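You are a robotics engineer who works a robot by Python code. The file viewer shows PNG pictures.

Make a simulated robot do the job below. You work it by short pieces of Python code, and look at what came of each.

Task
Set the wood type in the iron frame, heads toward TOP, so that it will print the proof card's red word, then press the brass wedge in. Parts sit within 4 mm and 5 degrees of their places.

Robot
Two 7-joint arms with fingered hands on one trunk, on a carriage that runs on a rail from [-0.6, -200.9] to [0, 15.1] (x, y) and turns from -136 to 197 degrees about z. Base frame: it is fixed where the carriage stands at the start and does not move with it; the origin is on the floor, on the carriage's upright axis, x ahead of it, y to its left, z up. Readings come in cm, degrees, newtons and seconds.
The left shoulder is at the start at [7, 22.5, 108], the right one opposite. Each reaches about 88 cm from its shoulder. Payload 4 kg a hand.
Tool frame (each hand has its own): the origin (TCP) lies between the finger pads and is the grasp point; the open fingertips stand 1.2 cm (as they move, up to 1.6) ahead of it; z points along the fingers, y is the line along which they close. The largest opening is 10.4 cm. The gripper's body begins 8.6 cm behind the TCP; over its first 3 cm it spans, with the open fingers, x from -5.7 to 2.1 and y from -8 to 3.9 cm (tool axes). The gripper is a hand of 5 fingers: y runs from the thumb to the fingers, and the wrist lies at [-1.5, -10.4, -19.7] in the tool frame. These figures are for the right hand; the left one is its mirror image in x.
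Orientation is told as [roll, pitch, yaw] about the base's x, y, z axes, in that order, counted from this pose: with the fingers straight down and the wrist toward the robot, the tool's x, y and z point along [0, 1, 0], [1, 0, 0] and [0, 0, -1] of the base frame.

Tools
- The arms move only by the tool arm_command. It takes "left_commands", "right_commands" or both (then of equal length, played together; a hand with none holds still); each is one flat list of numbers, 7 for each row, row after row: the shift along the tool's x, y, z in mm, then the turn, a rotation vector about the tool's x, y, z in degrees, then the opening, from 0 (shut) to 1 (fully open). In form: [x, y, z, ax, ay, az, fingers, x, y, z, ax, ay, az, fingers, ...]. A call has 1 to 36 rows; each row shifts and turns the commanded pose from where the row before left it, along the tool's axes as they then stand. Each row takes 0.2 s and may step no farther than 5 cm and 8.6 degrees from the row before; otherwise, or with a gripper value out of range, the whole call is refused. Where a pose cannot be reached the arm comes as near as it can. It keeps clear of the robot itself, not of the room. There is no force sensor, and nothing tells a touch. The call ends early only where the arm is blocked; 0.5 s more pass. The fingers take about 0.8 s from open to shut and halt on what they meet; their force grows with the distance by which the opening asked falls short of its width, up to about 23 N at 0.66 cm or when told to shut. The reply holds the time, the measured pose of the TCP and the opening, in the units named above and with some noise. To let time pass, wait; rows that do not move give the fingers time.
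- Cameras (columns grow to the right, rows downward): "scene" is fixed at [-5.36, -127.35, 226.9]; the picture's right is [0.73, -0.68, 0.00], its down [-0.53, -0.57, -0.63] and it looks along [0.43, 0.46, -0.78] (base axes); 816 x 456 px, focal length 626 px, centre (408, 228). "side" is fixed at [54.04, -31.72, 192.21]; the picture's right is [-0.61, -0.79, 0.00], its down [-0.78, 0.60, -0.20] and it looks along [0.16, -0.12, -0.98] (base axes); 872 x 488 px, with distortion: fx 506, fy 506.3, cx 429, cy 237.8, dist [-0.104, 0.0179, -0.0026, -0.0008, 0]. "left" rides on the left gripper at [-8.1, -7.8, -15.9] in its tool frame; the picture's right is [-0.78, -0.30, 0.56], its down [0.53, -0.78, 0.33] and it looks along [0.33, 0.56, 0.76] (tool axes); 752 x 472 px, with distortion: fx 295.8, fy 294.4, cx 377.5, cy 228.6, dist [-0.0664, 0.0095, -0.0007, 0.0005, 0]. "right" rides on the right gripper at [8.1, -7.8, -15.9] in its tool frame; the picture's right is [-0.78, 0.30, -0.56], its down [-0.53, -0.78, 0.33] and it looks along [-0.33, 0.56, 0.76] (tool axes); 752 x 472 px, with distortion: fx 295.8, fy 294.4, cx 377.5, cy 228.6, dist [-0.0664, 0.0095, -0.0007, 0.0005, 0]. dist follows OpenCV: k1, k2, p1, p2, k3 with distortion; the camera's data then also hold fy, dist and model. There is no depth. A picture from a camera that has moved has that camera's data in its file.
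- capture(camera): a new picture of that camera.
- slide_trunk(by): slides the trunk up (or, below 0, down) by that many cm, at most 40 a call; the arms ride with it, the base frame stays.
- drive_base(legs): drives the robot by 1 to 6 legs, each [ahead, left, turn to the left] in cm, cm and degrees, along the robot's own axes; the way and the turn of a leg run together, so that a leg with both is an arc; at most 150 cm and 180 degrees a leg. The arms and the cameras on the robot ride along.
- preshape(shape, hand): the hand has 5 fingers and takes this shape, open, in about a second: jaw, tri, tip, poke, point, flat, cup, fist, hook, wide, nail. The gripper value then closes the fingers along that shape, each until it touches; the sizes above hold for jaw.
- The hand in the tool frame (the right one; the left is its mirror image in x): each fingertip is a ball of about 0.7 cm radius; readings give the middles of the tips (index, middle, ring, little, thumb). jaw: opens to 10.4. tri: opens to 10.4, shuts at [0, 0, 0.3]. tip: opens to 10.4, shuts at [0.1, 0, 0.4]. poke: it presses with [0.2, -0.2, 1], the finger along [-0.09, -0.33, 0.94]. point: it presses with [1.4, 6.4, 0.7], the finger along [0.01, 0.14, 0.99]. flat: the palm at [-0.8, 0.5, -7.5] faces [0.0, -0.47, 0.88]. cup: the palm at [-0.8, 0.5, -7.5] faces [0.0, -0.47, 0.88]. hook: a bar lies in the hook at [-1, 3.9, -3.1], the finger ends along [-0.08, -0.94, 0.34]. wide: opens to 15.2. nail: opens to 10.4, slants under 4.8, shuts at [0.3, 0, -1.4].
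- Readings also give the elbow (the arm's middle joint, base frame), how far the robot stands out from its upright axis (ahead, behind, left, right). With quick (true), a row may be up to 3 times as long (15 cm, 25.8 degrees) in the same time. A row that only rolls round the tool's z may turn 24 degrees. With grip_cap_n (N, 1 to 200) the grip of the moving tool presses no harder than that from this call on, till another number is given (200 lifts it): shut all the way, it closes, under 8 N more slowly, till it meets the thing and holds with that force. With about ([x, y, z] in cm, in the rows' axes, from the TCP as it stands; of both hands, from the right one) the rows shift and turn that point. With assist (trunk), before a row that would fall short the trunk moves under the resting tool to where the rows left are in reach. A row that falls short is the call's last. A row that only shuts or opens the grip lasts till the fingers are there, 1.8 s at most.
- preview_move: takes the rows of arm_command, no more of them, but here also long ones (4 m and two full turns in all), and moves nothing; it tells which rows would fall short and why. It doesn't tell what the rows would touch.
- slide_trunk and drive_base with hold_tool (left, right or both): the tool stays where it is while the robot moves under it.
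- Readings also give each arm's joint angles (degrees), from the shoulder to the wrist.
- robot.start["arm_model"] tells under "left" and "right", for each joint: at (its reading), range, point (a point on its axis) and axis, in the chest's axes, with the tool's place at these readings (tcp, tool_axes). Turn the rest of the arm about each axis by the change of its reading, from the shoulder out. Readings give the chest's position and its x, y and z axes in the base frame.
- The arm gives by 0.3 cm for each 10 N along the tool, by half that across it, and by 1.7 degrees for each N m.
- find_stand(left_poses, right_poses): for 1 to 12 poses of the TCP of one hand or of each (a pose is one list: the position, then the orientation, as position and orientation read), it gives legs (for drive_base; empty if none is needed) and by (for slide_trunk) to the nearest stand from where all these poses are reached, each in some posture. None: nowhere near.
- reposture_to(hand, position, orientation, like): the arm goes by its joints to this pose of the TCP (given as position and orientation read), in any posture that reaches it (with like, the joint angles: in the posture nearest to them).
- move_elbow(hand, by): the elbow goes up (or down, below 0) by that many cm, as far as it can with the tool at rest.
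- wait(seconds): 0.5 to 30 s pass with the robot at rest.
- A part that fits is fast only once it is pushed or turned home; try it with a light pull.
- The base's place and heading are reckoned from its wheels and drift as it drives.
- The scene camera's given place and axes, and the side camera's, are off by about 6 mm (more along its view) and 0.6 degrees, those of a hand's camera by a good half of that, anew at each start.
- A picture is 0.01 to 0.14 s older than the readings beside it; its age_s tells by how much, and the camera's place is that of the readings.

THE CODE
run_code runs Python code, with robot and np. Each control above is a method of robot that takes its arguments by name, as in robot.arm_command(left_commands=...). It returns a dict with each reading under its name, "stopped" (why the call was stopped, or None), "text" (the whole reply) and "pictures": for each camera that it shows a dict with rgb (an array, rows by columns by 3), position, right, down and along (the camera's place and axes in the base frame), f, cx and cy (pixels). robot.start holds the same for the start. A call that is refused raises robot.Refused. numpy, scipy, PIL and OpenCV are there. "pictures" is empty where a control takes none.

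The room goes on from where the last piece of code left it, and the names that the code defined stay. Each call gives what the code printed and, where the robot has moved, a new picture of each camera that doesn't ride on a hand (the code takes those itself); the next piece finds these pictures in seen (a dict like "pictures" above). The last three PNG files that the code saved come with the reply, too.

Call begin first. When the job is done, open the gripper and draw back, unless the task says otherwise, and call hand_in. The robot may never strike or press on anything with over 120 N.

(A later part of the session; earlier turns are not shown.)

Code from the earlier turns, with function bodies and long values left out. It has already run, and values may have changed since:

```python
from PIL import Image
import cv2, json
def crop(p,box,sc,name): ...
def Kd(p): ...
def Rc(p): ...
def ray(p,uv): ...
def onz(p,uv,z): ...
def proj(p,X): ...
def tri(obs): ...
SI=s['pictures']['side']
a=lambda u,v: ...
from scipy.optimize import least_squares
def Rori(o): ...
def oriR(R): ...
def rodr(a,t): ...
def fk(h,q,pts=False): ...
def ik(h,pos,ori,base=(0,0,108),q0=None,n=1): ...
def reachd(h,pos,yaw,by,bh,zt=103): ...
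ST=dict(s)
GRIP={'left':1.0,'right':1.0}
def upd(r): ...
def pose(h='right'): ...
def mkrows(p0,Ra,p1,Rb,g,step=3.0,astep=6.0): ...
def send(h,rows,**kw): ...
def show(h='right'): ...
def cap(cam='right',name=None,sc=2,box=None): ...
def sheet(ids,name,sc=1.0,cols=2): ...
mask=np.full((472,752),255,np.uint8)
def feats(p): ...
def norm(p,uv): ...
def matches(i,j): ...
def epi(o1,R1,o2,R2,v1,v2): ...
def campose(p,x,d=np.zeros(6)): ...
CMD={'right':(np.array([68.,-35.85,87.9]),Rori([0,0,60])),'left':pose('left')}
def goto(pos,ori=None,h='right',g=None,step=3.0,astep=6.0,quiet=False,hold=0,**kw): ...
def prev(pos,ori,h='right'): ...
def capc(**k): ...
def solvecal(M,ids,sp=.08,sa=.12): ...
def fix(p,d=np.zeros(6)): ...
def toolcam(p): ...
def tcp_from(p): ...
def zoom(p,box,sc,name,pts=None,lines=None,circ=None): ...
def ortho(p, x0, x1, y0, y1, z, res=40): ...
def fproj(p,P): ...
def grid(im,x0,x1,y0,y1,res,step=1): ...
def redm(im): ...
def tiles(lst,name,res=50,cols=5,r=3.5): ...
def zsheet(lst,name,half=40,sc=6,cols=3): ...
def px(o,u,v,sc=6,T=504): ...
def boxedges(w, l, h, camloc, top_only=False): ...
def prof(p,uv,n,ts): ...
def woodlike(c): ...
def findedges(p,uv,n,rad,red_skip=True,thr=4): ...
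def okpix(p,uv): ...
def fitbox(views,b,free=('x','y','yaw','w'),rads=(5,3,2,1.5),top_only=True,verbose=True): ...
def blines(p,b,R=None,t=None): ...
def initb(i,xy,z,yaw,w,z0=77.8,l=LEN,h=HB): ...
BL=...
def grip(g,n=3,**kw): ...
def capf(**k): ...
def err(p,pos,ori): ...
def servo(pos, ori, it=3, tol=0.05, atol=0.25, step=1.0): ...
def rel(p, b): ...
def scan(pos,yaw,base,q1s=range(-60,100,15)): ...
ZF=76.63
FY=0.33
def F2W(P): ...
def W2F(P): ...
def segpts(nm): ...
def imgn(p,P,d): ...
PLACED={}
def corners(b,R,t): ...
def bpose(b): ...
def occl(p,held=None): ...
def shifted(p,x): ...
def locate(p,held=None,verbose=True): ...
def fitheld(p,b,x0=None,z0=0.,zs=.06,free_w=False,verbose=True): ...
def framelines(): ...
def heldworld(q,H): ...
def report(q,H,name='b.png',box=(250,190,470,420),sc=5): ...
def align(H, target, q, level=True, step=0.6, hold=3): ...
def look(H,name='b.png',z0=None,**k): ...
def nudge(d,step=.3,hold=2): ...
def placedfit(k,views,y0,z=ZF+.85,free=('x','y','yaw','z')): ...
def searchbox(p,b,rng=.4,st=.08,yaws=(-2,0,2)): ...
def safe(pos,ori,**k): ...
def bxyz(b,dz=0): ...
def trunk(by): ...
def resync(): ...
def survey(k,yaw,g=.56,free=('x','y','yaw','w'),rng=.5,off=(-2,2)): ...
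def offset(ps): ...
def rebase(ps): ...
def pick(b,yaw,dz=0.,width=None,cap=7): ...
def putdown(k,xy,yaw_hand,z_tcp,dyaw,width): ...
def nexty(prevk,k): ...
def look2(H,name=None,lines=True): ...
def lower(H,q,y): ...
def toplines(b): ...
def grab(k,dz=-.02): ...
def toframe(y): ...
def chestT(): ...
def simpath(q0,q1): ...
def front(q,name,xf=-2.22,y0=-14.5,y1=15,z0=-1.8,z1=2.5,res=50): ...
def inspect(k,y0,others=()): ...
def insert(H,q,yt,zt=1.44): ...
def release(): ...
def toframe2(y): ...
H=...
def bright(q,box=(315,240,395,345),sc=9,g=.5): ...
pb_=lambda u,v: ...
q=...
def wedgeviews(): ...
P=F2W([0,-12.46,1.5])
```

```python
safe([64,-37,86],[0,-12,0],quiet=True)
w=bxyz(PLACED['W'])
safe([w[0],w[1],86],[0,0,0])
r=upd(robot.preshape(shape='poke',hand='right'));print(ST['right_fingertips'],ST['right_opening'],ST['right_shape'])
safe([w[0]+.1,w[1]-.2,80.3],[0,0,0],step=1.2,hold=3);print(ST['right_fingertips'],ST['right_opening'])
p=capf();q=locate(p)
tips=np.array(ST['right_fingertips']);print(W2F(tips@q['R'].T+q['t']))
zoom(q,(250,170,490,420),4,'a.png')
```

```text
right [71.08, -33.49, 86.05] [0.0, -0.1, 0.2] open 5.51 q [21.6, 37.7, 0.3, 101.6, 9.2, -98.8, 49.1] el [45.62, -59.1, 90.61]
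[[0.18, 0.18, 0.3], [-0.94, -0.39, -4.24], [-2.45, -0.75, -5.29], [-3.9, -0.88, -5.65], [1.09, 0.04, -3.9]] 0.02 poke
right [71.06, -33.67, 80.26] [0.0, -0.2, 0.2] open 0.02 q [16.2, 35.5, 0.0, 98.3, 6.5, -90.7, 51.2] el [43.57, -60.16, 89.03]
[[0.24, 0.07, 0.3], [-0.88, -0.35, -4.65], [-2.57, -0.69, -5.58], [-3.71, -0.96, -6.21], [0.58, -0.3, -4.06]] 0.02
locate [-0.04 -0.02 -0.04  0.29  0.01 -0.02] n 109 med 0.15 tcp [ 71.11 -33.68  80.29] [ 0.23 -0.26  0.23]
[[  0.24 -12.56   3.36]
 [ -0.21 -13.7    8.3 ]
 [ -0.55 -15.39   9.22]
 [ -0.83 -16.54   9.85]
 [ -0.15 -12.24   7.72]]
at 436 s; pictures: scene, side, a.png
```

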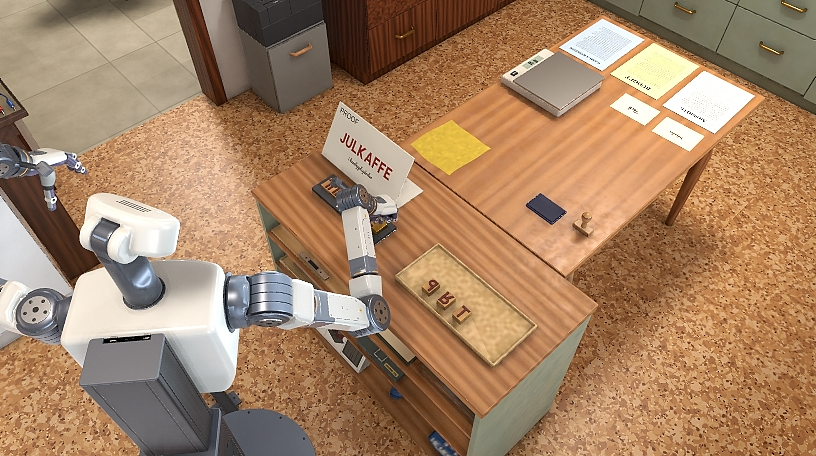

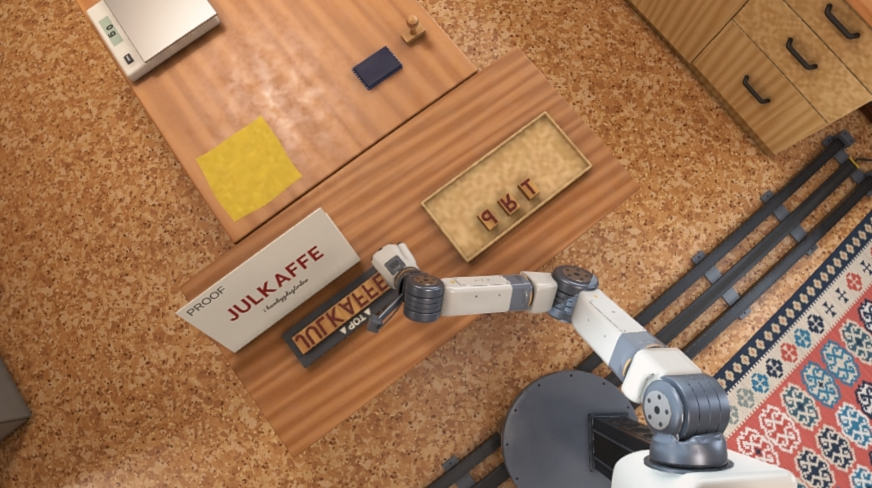

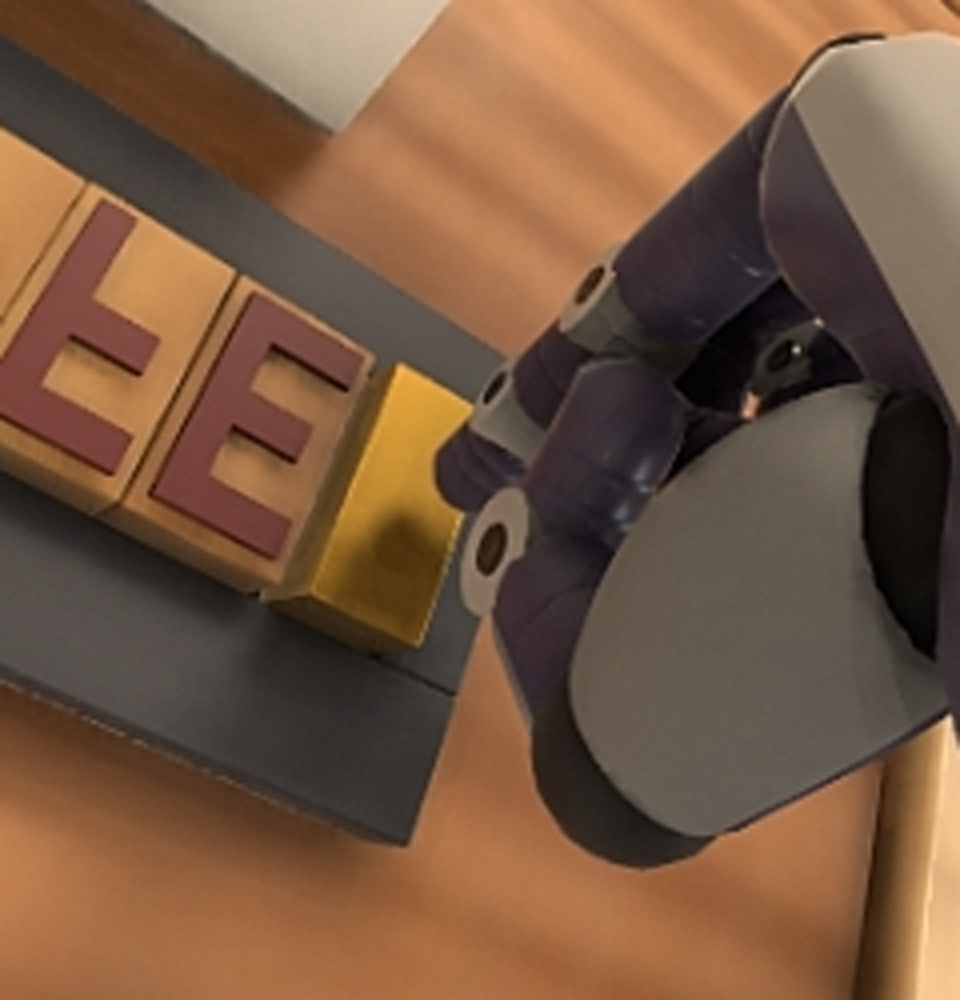

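```python
def rawz(dz,n=2,hold=2):
    c,R=CMD['right'];pos=c+[0,0,dz]
    r=send('right',mkrows(c,R,pos,R,GRIP['right'],abs(dz)/n+1e-6)+[[0,0,0,0,0,0,GRIP['right']]]*hold);CMD['right']=(pos,R);return r
nudge([-.35,.05,-.8])
ims=[]
for i in range(5):
    r=rawz(-.3);p=capf();q=locate(p,verbose=False);tip=np.array(ST['right_fingertips'][0])
    print('cmd z',CMD['right'][0][2].round(2),'tcp',q['t'],'ori',oriR(q['R']),'tip',tip,'tipF',W2F(q['R']@tip+q['t']))
    ims.append(zoom(q,(290,220,410,350),3,None))
    if r.get('stopped'):break
Image.fromarray(np.hstack(ims)).save('a.png')
```

```text
cmd z 79.2 tcp [ 70.76 -33.53  79.45] ori [ 0.03 -0.26  0.06] tip [ 0.31 -0.08  0.21] tipF [ -0.26 -12.34   2.61]
cmd z 78.9 tcp [ 70.76 -33.51  79.4 ] ori [ 0.37 -0.58  0.14] tip [ 0.17 -0.09  0.28] tipF [ -0.27 -12.46   2.49]
cmd z 78.6 tcp [ 70.74 -33.51  79.51] ori [ 0.28 -0.7   0.03] tip [0.26 0.02 0.23] tipF [ -0.17 -12.37   2.65]
cmd z 78.3 tcp [ 70.77 -33.52  79.43] ori [ 0.46 -0.96  0.02] tip [ 0.27 -0.15  0.3 ] tipF [ -0.32 -12.36   2.5 ]
cmd z 78.0 tcp [ 70.86 -33.52  79.44] ori [ 0.67 -1.1   0.05] tip [ 0.27 -0.15  0.3 ] tipF [ -0.23 -12.37   2.51]
at 443 s; pictures: scene, side, a.png
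```

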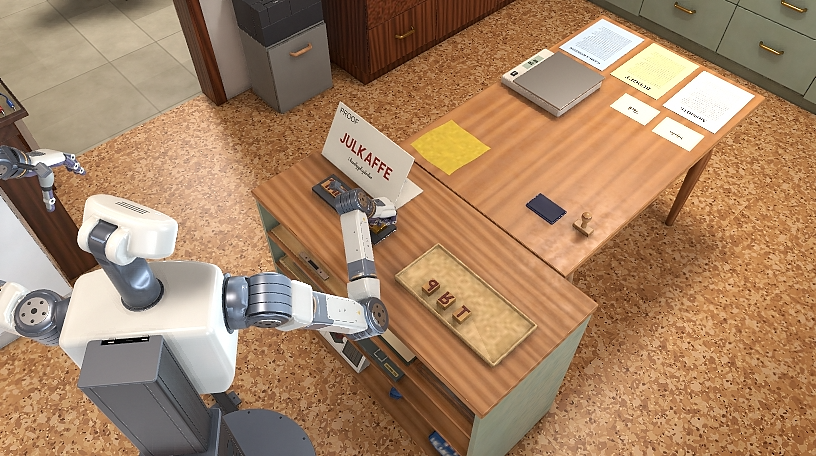

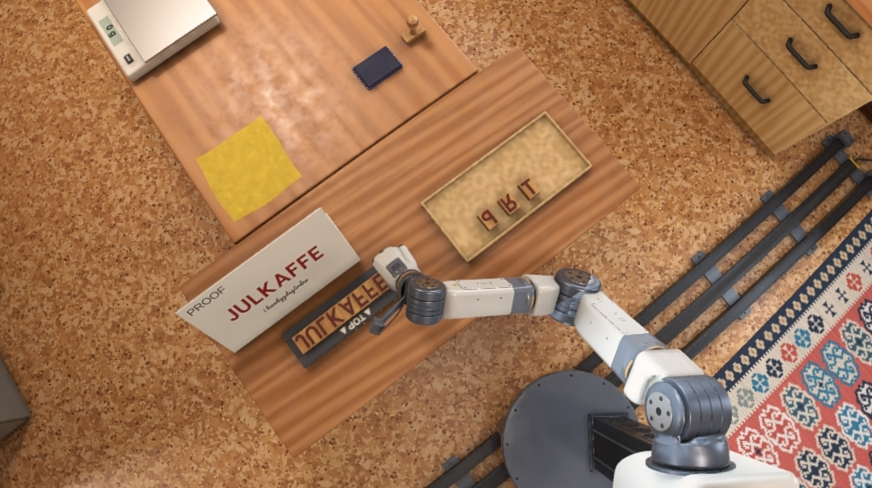

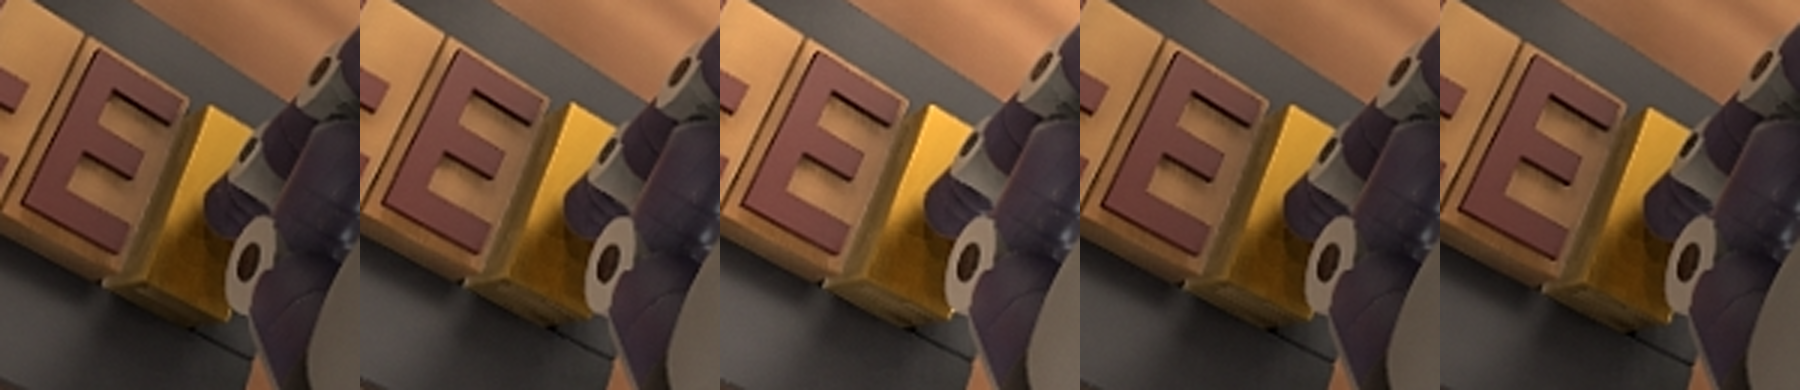

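```python
rawz(1.8,n=4,hold=1);nudge([0,0,5],step=1.5,hold=1)
GRIP['right']=.54
upd(robot.preshape(shape='tri',hand='right'));grip(.54,n=3)
qs=wedgeviews()
```

```text
grip 0.54 open 5.59 [[0.81, 3.5, 0.35], [-0.95, 3.5, 0.4], [-0.04, -3.63, 0.32]] [70.66, -33.52, 84.81]
locate [ 0.01 -0.06 -0.03  0.05  0.   -0.03] n 128 med 0.11 tcp [ 69.18 -36.    83.99] [-0.02 -0.28  0.08]
locate [-0.02  0.04  0.02  0.09 -0.01 -0.04] n 120 med 0.09 tcp [ 72.12 -41.96  84.93] [-0.08 -0.21 14.79]
locate [-0.06 -0.01  0.01  0.01  0.    0.03] n 59 med 0.08 tcp [ 61.07 -36.01  81.85] [ -0.22 -30.34  -0.22]
{'x': 70.93, 'y': -33.41, 'z': 78.11, 'yaw': 1.03, 'w': 2.15, 'l': 4.4, 'h': 2.6} n 154 med 0.2
W in frame [ -0.01 -12.53   1.48] 0.6978042373206461
at 453 s; pictures: scene, side, c.png, a.png, b.png
```

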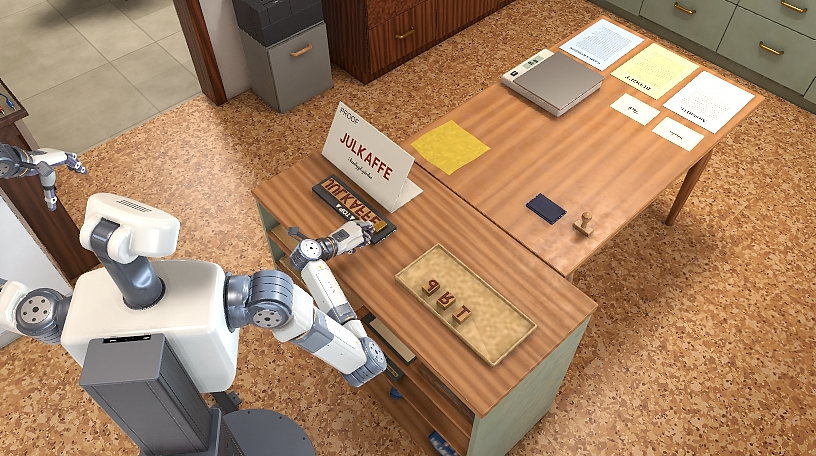

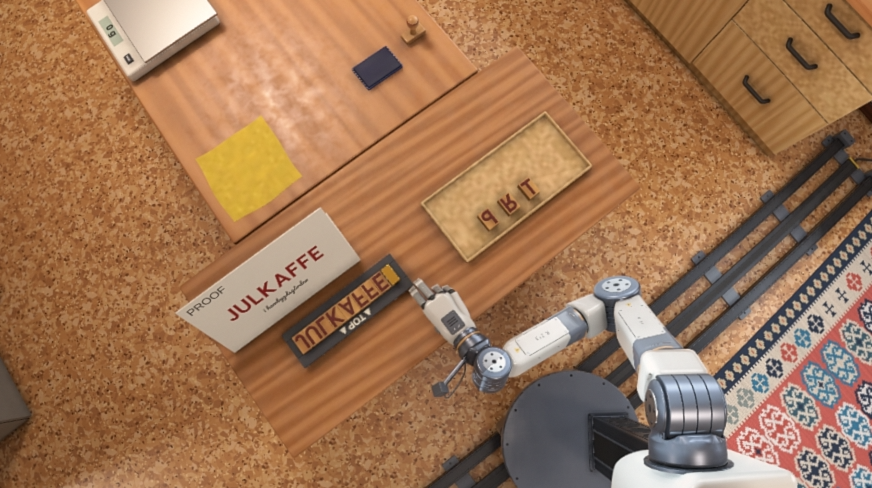

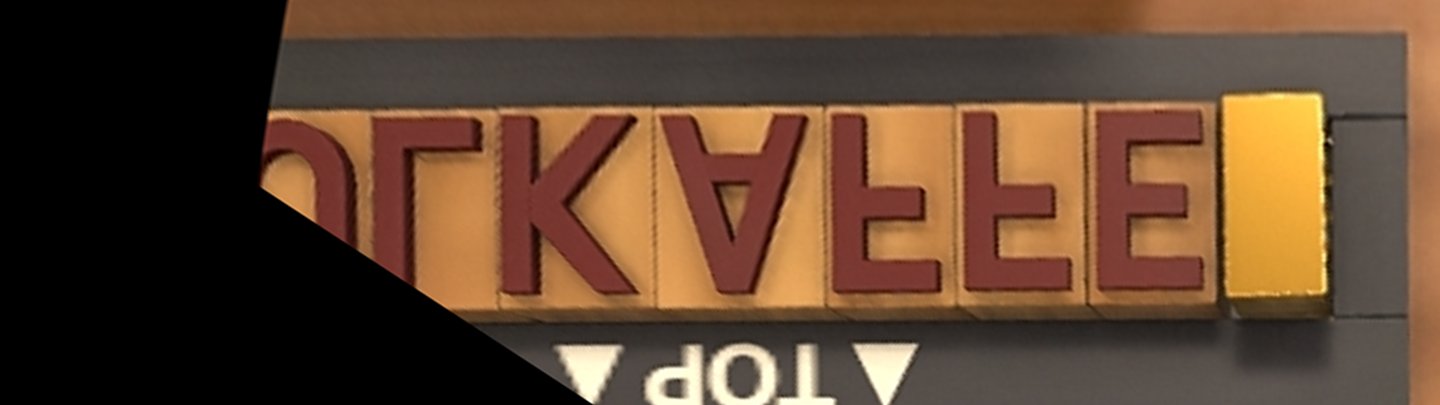

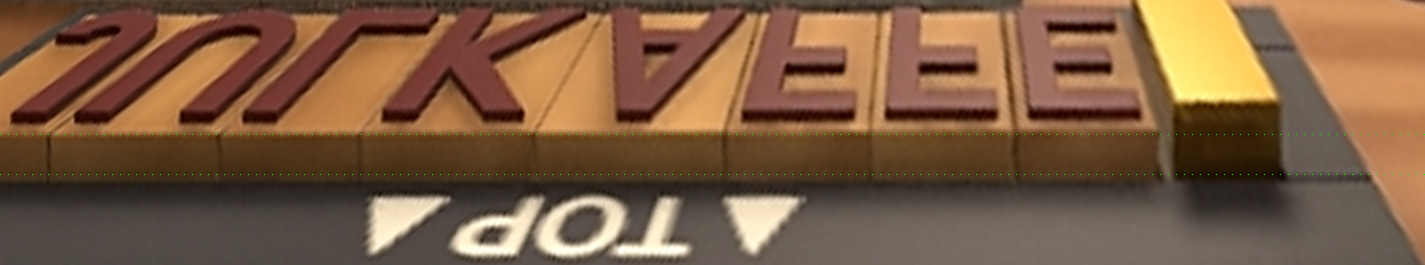

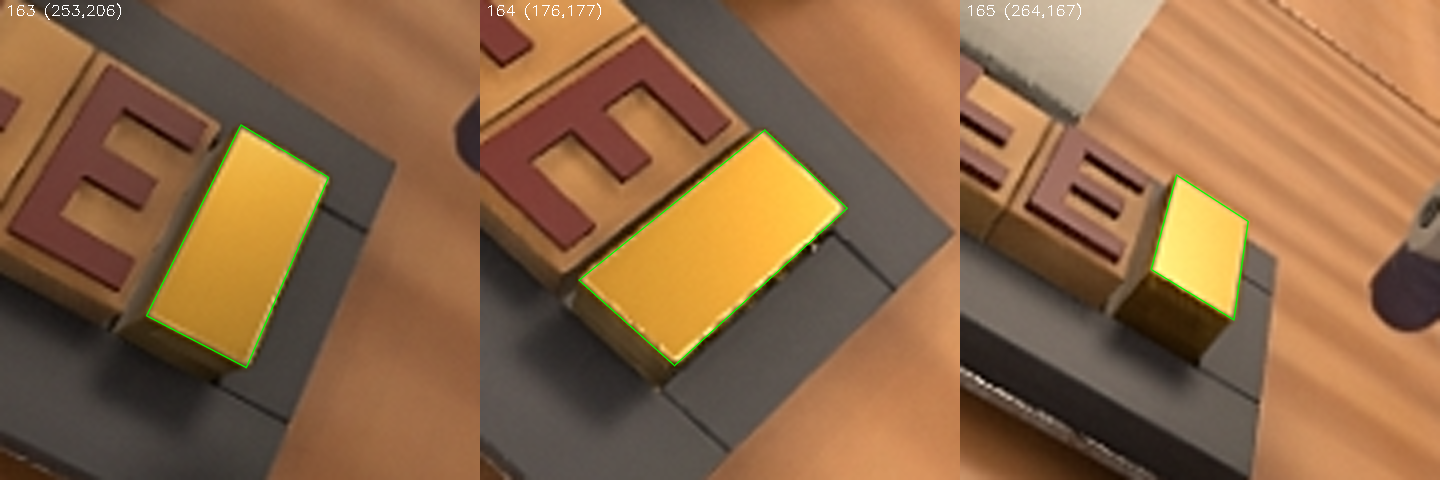

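```python
safe([64,-37,85],[0,-12,0],quiet=True)
w=bxyz(PLACED['W'])
safe([w[0],w[1],82],[0,0,.8],quiet=True);safe([w[0],w[1],79.6],[0,0,.8],step=1,hold=3)
q=locate(capf());c,R=CMD['right']
goto(c+(np.array([w[0]+.04,w[1],78.17])-q['t']),step=.5,hold=3);q0=locate(capf())
grip(.45,n=2,grip_cap_n=3);grip(0.,n=5,grip_cap_n=3)
q1=locate(capf())
rawz(.2);q2=locate(capf());rawz(.2);q3=locate(capf())
Image.fromarray(np.hstack([zoom(q,(290,220,410,350),4,None) for q in(q1,q2,q3)])).save('a.png')
for q in(q0,q1,q2,q3):
    c=fitbox([q],PLACED['W'],free=('z',),rads=(4,3,2),verbose=False);print(q['t'][2].round(2),round(c['z']-ZF,2))
```

```text
right [71.03, -33.35, 79.57] [-0.1, -0.1, 0.8] open 5.62 q [16.2, 33.4, 1.2, 97.4, 4.9, -89.7, 49.0] el [42.64, -59.43, 88.43]
locate [ 0.05 -0.06  0.01  0.08 -0.01 -0.05] n 115 med 0.14 tcp [ 71.1  -33.37  79.67] [-0.05 -0.06  0.83]
right [70.93, -33.36, 78.02] [-0.1, -0.1, 0.8] open 5.62 q [15.0, 32.7, 1.0, 96.3, 4.1, -87.6, 49.6] el [42.2, -59.58, 87.91]
locate [ 0.07  0.06  0.03  0.1   0.01 -0.06] n 129 med 0.1 tcp [ 70.95 -33.39  78.1 ] [-0.05 -0.13  0.84]
grip 0.45 open 4.73 [[0.79, 3.11, 0.37], [-0.86, 3.05, 0.42], [-0.03, -3.07, 0.31]] [70.93, -33.36, 78.03]
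grip 0.0 open 3.97 [[0.9, 2.76, 0.33], [-0.82, 2.66, 0.4], [-0.06, -2.72, 0.33]] [70.93, -33.36, 78.03]
locate [ 0.06  0.05  0.03  0.1   0.01 -0.06] n 128 med 0.12 tcp [ 70.95 -33.39  78.11] [-0.04 -0.15  0.82]
locate [ 0.03 -0.06  0.07  0.01 -0.   -0.  ] n 112 med 0.1 tcp [ 70.94 -33.39  78.21] [ 0.01 -0.    0.86]
locate [-0.03 -0.04 -0.07  0.02  0.02 -0.06] n 103 med 0.13 tcp [ 70.99 -33.51  78.49] [ 0.01 -0.1   0.81]
78.1 1.48
78.11 1.48
78.21 1.48
78.49 1.48
at 463 s; pictures: scene, side, a.png
```

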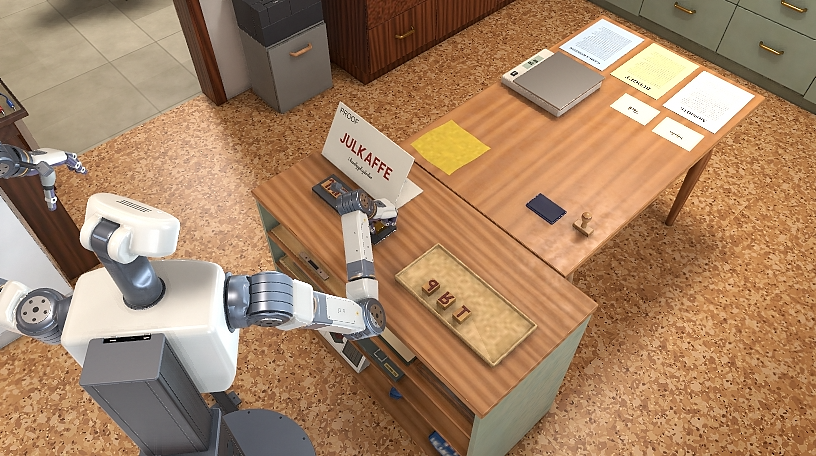

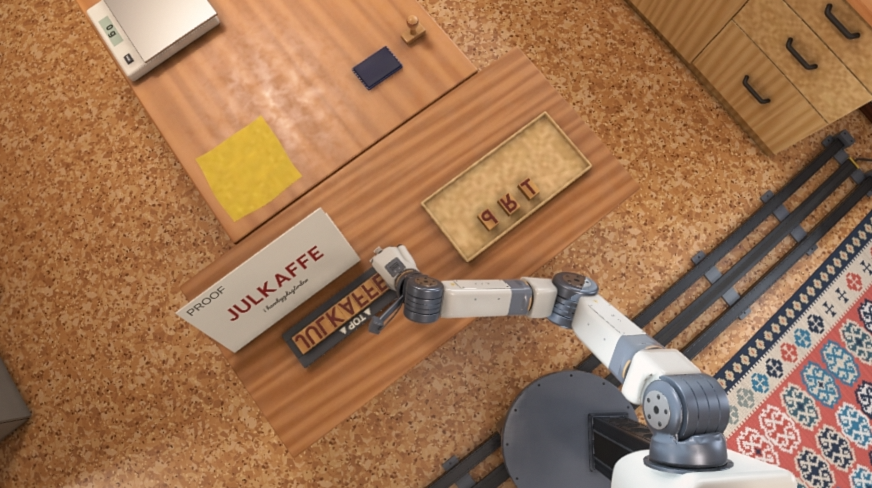

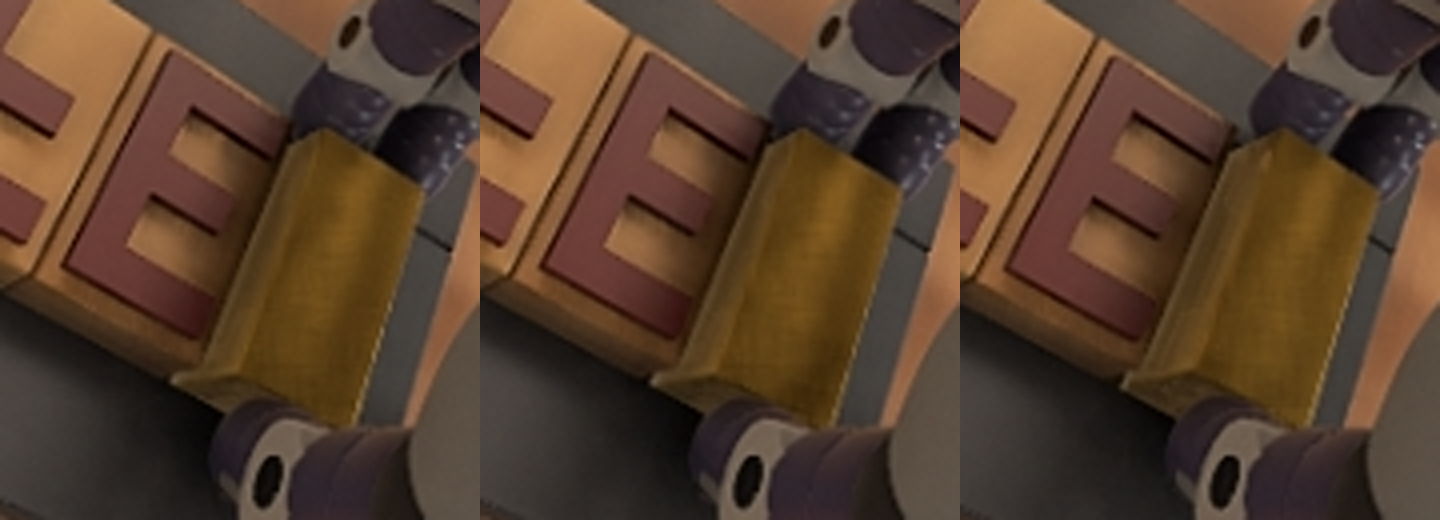

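```python
def track(ref,p):
    g0=cv2.cvtColor(ref['rgb'],cv2.COLOR_RGB2GRAY);g1=cv2.cvtColor(p['rgb'],cv2.COLOR_RGB2GRAY)
    m=np.zeros((472,752),np.uint8)
    poly=fproj(ref,F2W([[-2.1,-11,1],[2.1,-11,1],[2.1,2,1],[-2.1,2,1]]));cv2.fillPoly(m,[np.round(poly).astype(np.int32)],255);m[:,335:]=0
    a=cv2.goodFeaturesToTrack(g0,80,.02,5,mask=m);b_,st,_=cv2.calcOpticalFlowPyrLK(g0,g1,a,None,winSize=(13,13),maxLevel=2)
    a=a[st[:,0]==1,0];b_=b_[st[:,0]==1,0];P=np.array([onz(ref,u,ZF+1.0) for u in a])
    m2=mask.copy();m2[:,:520]=0;m2[300:]=0
    a2=cv2.goodFeaturesToTrack(g0,60,.02,7,mask=m2);b2,st,_=cv2.calcOpticalFlowPyrLK(g0,g1,a2,None,winSize=(15,15),maxLevel=2)
    a2=a2[st[:,0]==1,0];b2=b2[st[:,0]==1,0];P2=np.array([ray(ref,u)[0]+200*ray(ref,u)[1] for u in a2])
    P=np.vstack([P,P2]);U=np.vstack([b_,b2])
    r=least_squares(lambda x:(fproj(shifted(ref,x),P)-U).ravel(),np.zeros(6),loss='cauchy',f_scale=.3)
    return r.x
np.set_printoptions(precision=3)
for q in(q0,q2,q3): print(track(q1,q))
```

```text
[ 0.003  0.003 -0.004 -0.022  0.029  0.024]
[-0.016  0.012  0.114 -0.022  0.098  0.019]
[ 0.032 -0.114  0.392  0.004  0.111 -0.008]
at 463 s; pictures: none, as the robot has not moved
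```

```python
def edgepos(p):
    # image position of the wedge's far long edge (normal offset, px) about a fixed line
    A=np.array([290+412/4,220+225/4]);B=np.array([290+372/4,220+365/4]);uv=A+np.linspace(0,1,25)[:,None]*(B-A)
    d=(B-A)/np.linalg.norm(B-A);n=np.tile([d[1],-d[0]],(25,1));ts=np.arange(-7,7.01,.1)
    P=prof(p,uv,n,ts).mean(0);y=(P[:,0]-P[:,2]);h=(y[:15].mean()+y[-15:].mean())/2
    return round(float(ts[np.where(y>h)[0].max()]),2)
print([edgepos(q) for q in(q0,q1,q2,q3)])
nudge([0,.05,-.25],step=.13);nudge([0,0,-.25],step=.13)
def finepull(n=4):
    ref=locate(capf(),verbose=False);print('ref z',ref['t'],'edge',edgepos(ref))
    for i in range(n):
        rawz(.1,n=1,hold=3);p=capf();print('  cmd',round(.1*(i+1),1),'hand',track(ref,p),'edge',edgepos(p))
finepull()
nudge([0,0,-.4],step=.14);p=locate(capf());zoom(p,(290,220,410,350),5,'a.png')
```

```text
[0.2, 0.1, -0.3, -1.5]
ref z [ 71.007 -33.428  78.141] edge -0.6
  cmd 0.1 hand [-0.005  0.007  0.048 -0.011  0.06   0.001] edge -0.6
  cmd 0.2 hand [ 0.001  0.013  0.08  -0.025  0.087 -0.017] edge -0.8
  cmd 0.3 hand [ 0.026  0.022  0.212 -0.024  0.122 -0.008] edge -0.8
  cmd 0.4 hand [-0.024 -0.044  0.324 -0.032  0.142 -0.009] edge -1.3
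locate [-0.005  0.023  0.086  0.076  0.008 -0.013] n 101 med 0.15 tcp [ 70.894 -33.45   78.184] [-0.032 -0.216  0.822]
at 469 s; pictures: scene, side, a.png
```

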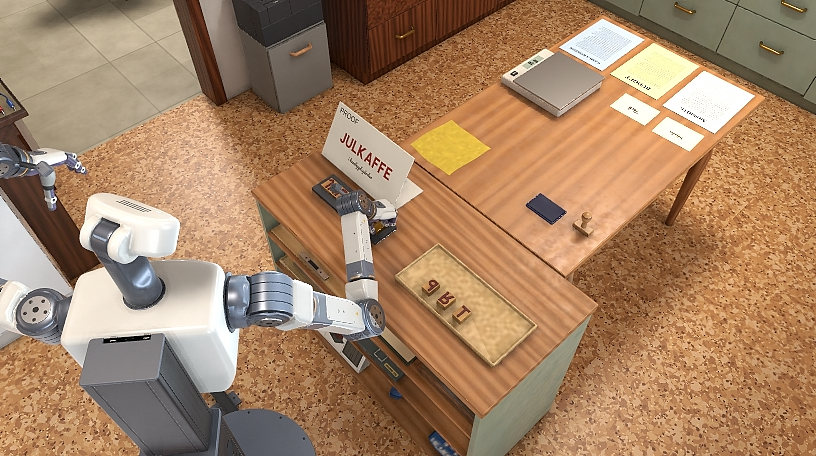

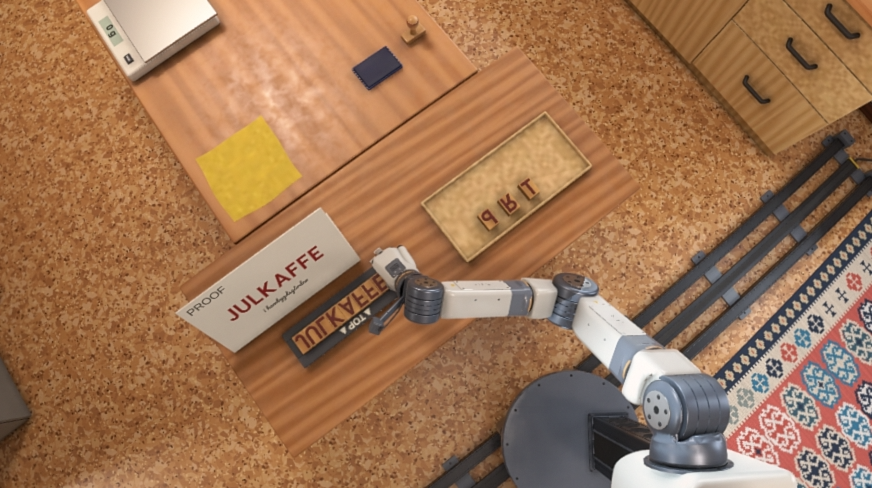

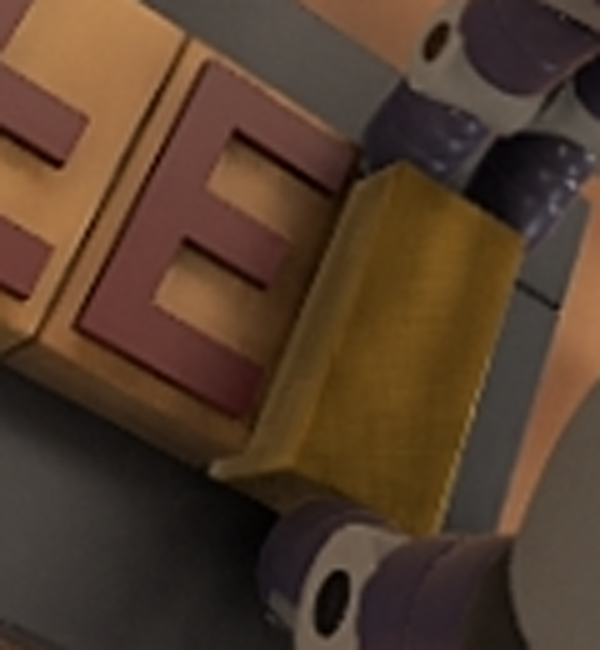

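```python
np.set_printoptions(precision=2)
nudge([0,0,-.08]);grip(.53,n=3,grip_cap_n=200);nudge([0,0,3],step=.8,hold=1)
def press(over):
    w=bxyz(PLACED['W'])
    safe([w[0],w[1],85],[0,0,0],quiet=True)
    upd(robot.preshape(shape='poke',hand='right'))
    safe([w[0],w[1]-.2,80.3],[0,0,0],step=1.2,hold=3,quiet=True)
    q=locate(capf(),verbose=False);tip=W2F(q['R']@np.array([.22,0,.3])+q['t'])
    nudge([-.15-tip[0],-12.52-tip[1],2.6-tip[2]]);z0=CMD['right'][0][2];ims=[]
    n=int(round(over/.55))
    for i in range(n):
        r=rawz(-over/n,n=3,hold=2 if i<n-1 else 8);q=locate(capf(),verbose=False);tip=np.array(ST['right_fingertips'][0])
        print('cmd z',CMD['right'][0][2].round(2),'tcp',q['t'],'ori',oriR(q['R']),'tip',tip,'tipF',W2F(q['R']@tip+q['t']))
        ims.append(zoom(q,(290,220,410,350),3,None))
        if r.get('stopped'):CMD['right']=pose();break
    Image.fromarray(np.hstack(ims)).save('d.png')
    rawz(z0+.5-CMD['right'][0][2],n=6,hold=1);nudge([0,0,5],step=1.5,hold=1)
    GRIP['right']=.54;upd(robot.preshape(shape='tri',hand='right'));grip(.54,n=3)
press(2.2)
```

```text
grip 0.53 open 5.59 [[0.89, 3.51, 0.41], [-0.89, 3.52, 0.43], [0.04, -3.58, 0.27]] [70.85, -33.45, 78.07]
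cmd z 78.91 tcp [ 70.87 -33.57  79.4 ] ori [ 0.23 -0.51 -0.25] tip [ 0.21 -0.13  0.34] tipF [ -0.2  -12.47   2.43]
cmd z 78.36 tcp [ 70.87 -33.56  79.44] ori [ 0.43 -0.84 -0.31] tip [ 0.21 -0.13  0.34] tipF [ -0.2  -12.47   2.47]
cmd z 77.81 tcp [ 70.92 -33.58  79.39] ori [ 0.67 -1.02 -0.28] tip [ 0.29 -0.29  0.12] tipF [ -0.31 -12.41   2.64]
cmd z 77.26 tcp [ 70.89 -33.58  79.39] ori [ 0.85 -1.52 -0.35] tip [ 0.29 -0.29  0.12] tipF [ -0.33 -12.41   2.64]
grip 0.54 open 5.57 [[0.8, 3.43, 0.44], [-0.9, 3.46, 0.44], [0.05, -3.6, 0.33]] [70.61, -33.67, 85.18]
at 490 s; pictures: scene, side, d.png
```

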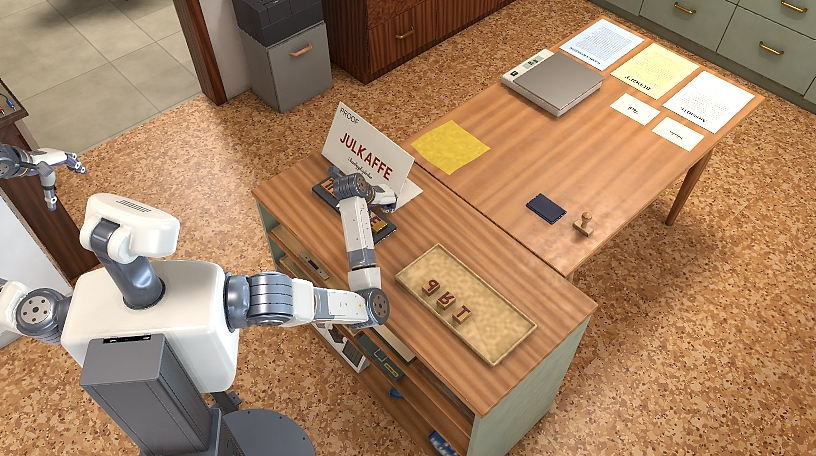

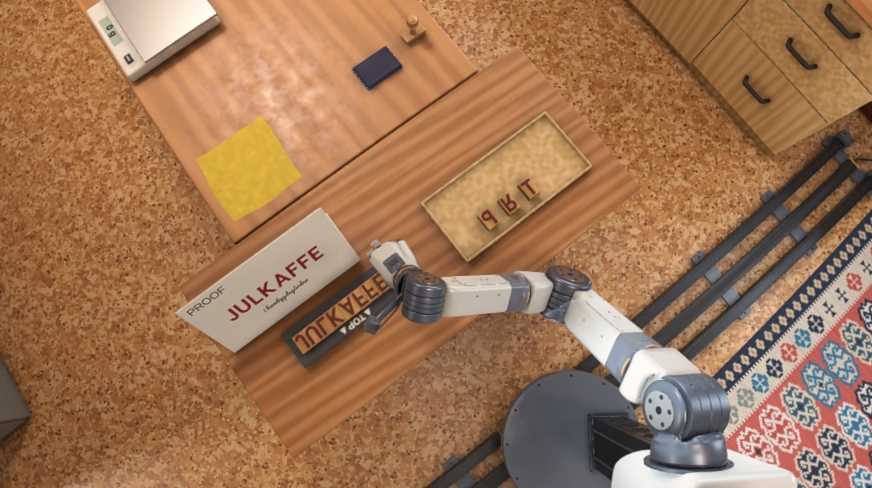

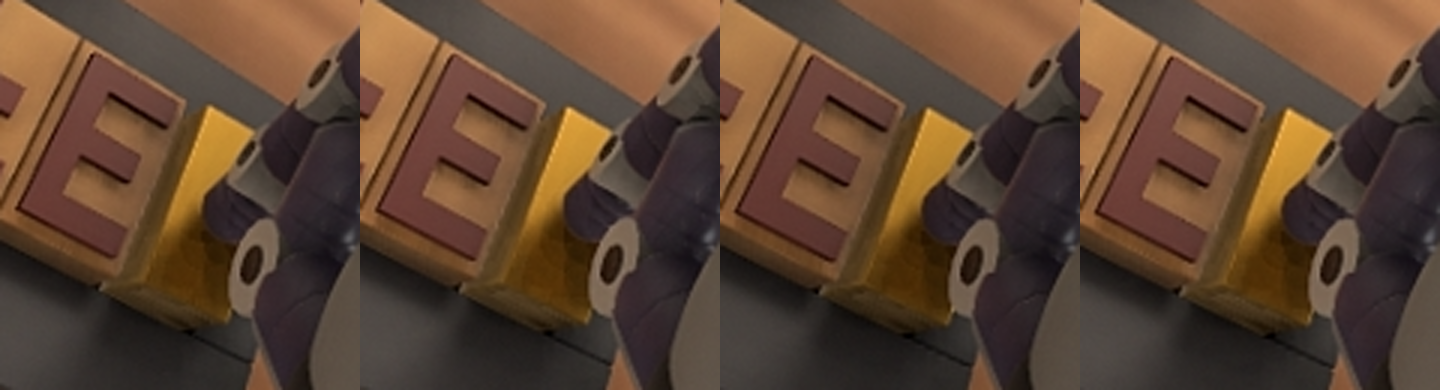

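```python
qs=wedgeviews()
safe([64,-34,87],[0,-10,0],quiet=True)
safe([68,-30,90],[0,0,0],hold=3,quiet=True);q=locate(capf())
im=grid(ortho(q,64.5,76.5,-37.5,-4.5,ZF+.82,45),64.5,76.5,-37.5,-4.5,45)
Image.fromarray(np.vstack([im,ortho(q,64.5,76.5,-37.5,-4.5,ZF+1.0,45)[::-1]])).save('c.png')
q['mask']=mask
for k in ['J','U','L','K','A','F1','F2','E']:
    c=fitbox([q,qs[1]],PLACED[k],free=('x','y','yaw'),rads=(3,2,1.5),verbose=False);print(k,W2F(bxyz(c)),round(c['yaw']-FY,1))
```

```text
locate [ 0.01  0.    0.13  0.06 -0.   -0.04] n 128 med 0.1 tcp [ 69.19 -36.01  84.26] [ 0.06 -0.13 -0.21]
locate [-0.12  0.13 -0.1   0.03  0.01 -0.  ] n 121 med 0.09 tcp [ 72.15 -41.91  85.08] [-0.04 -0.48 15.01]
locate [-0.05  0.06 -0.01  0.03  0.01  0.03] n 59 med 0.1 tcp [ 61.03 -36.06  82.06] [  0.04 -30.13   0.13]
{'x': 70.92, 'y': -33.41, 'z': 78.15, 'yaw': 1.04, 'w': 2.15, 'l': 4.4, 'h': 2.6} n 154 med 0.21
W in frame [ -0.02 -12.53   1.52] 0.7063817834856483
locate [ 0.   -0.11  0.04 -0.03  0.01 -0.01] n 148 med 0.09 tcp [ 68.09 -30.1   90.01] [ 0.07  0.06 -0.11]
J [-0.02 12.37  0.82] 0.3
U [-0.    9.3   0.82] 0.8
L [0.   6.26 0.82] -0.2
K [0.02 3.13 0.82] 0.1
A [ 0.01 -0.51  0.82] 0.4
F1 [ 0.   -3.86  0.82] 0.4
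F2 [ 0.03 -6.79  0.82] 0.9
E [ 0.04 -9.71  0.82] 0.1
at 497 s; pictures: scene, side, a.png, b.png, c.png
```

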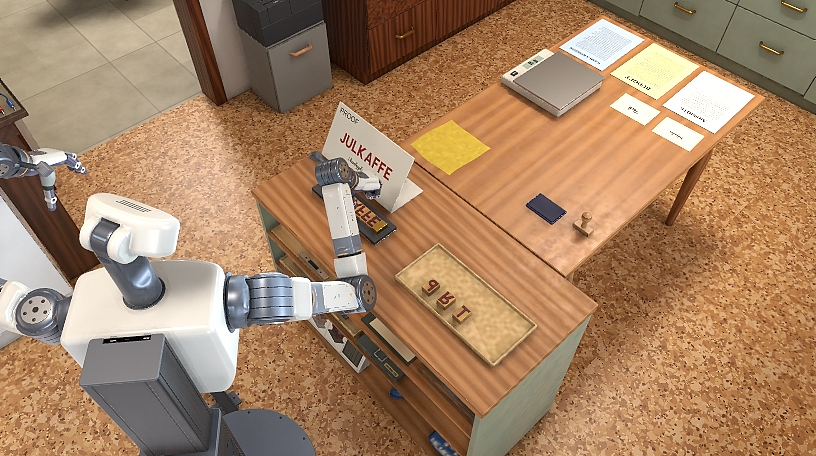

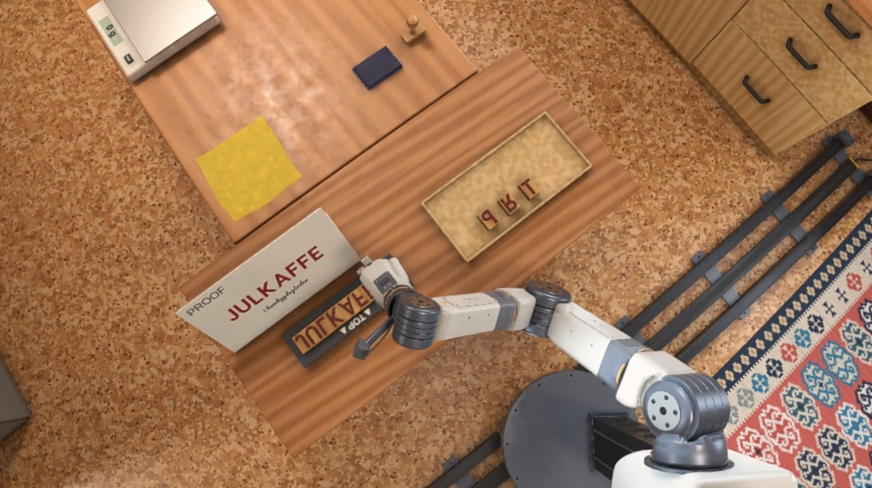

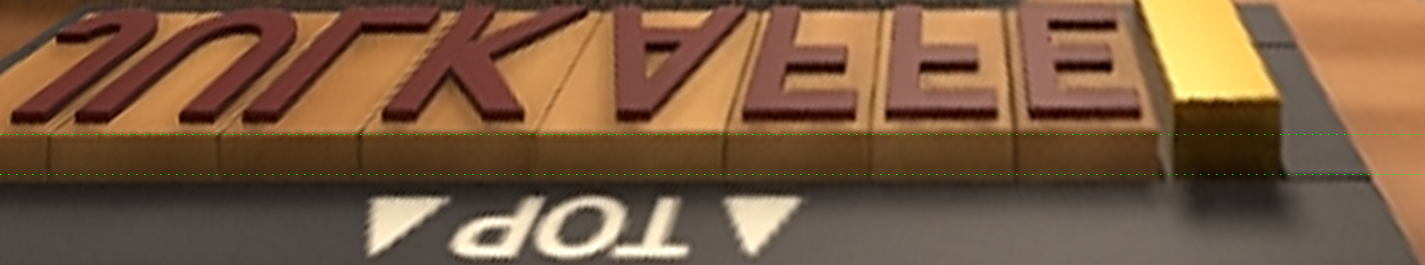

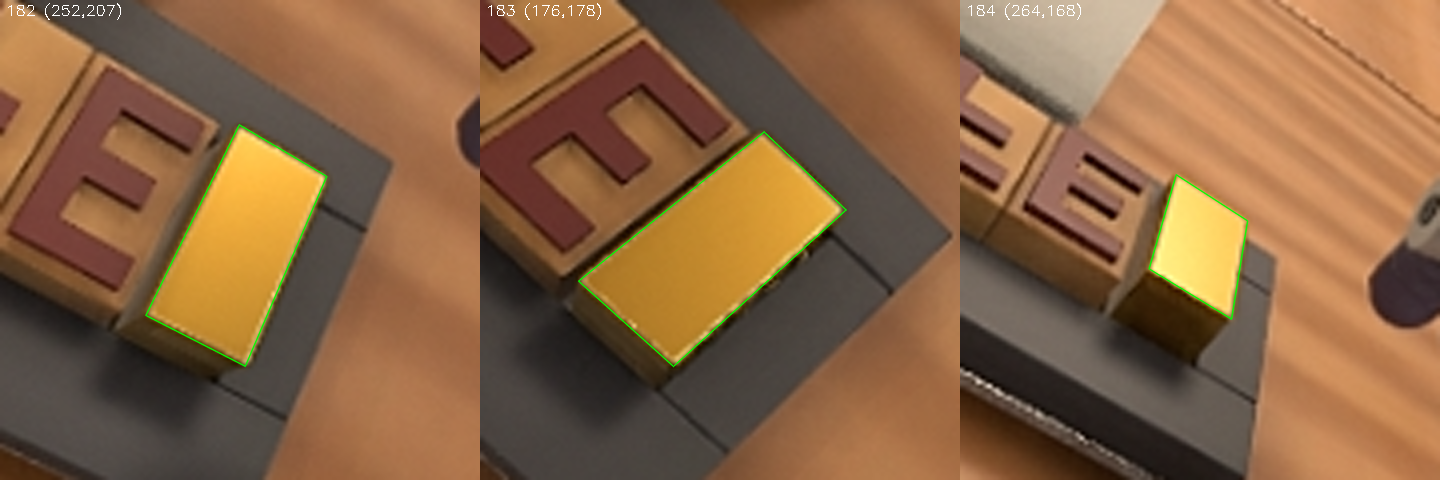

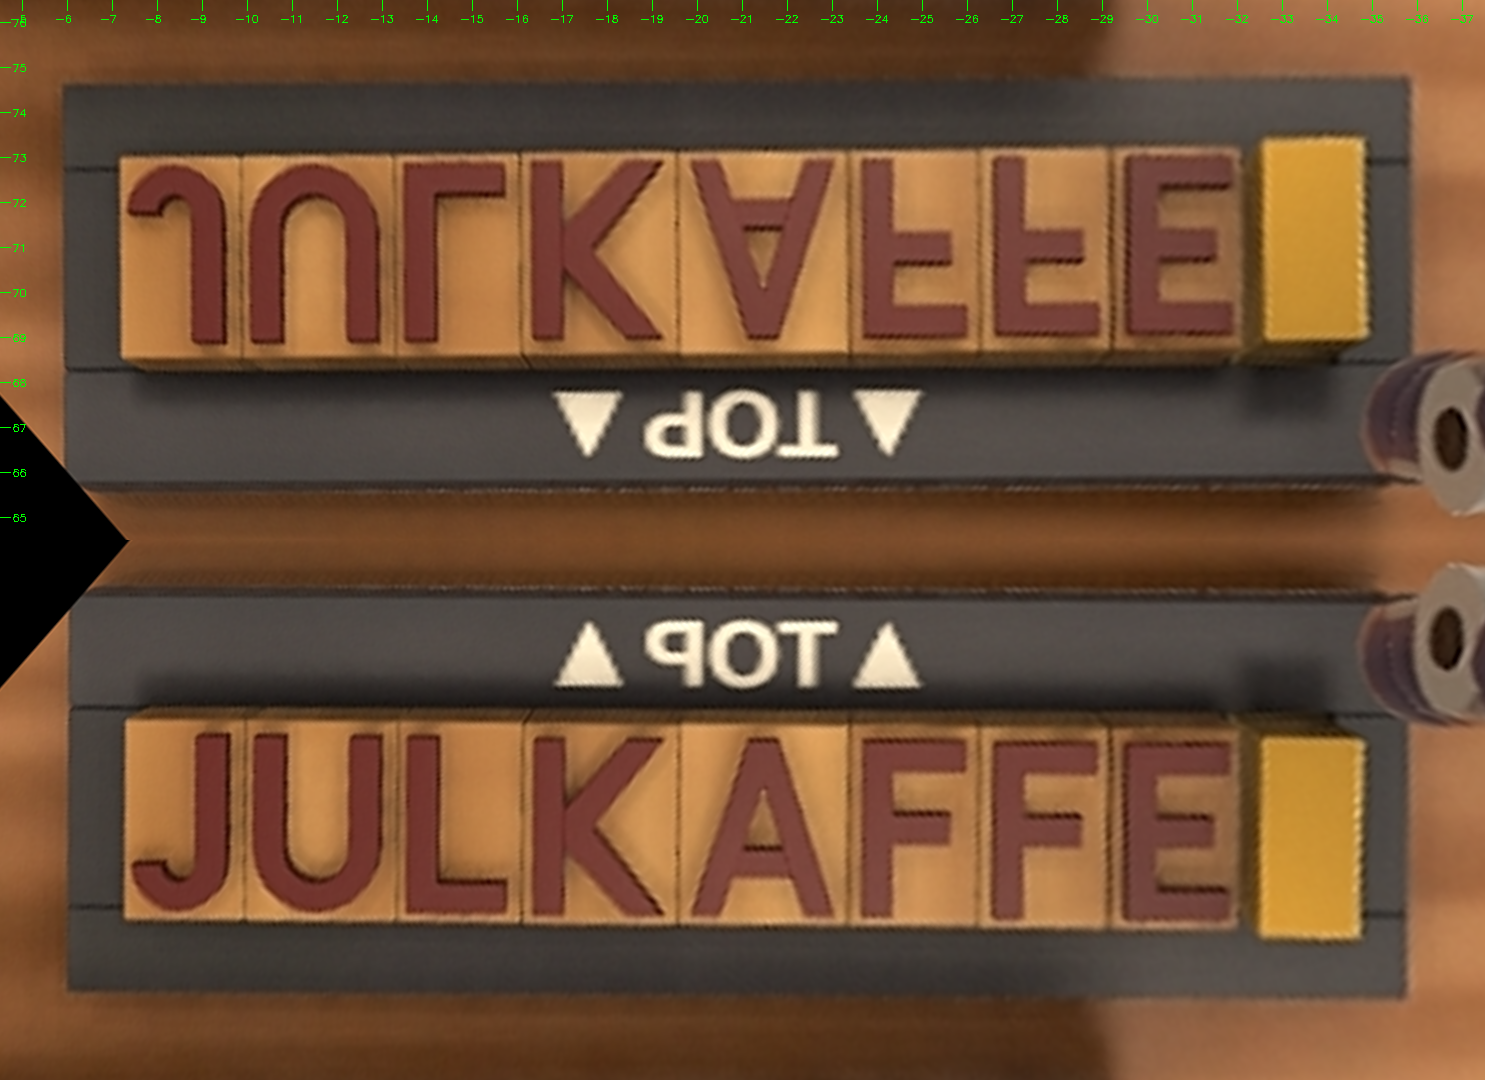

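```python
safe([64,-48,98],[0,0,25],g=1.0)
safe([56,-56,103],[0,0,45],hold=2)
upd(robot.wait(seconds=2))
si=robot.capture(camera='side')['pictures']['side']
a_=Image.fromarray(np.hstack([SI['rgb'][90:380,160:620],si['rgb'][90:380,160:620]]));a_.resize((a_.width*2,a_.height*2),Image.LANCZOS).save('a.png')
```

```text
right [64.01, -48.26, 97.84] [-0.2, -0.6, 24.8] open 9.75 q [-4.0, 48.8, 42.5, 126.9, 45.1, -106.5, 23.4] el [42.94, -71.99, 93.64]
right [55.9, -55.88, 102.97] [-0.3, -0.1, 44.9] open 9.75 q [-25.9, 49.7, 77.9, 133.6, 78.4, -108.7, 8.5] el [38.55, -79.43, 96.49]
at 504 s; pictures: scene, side, a.png
```

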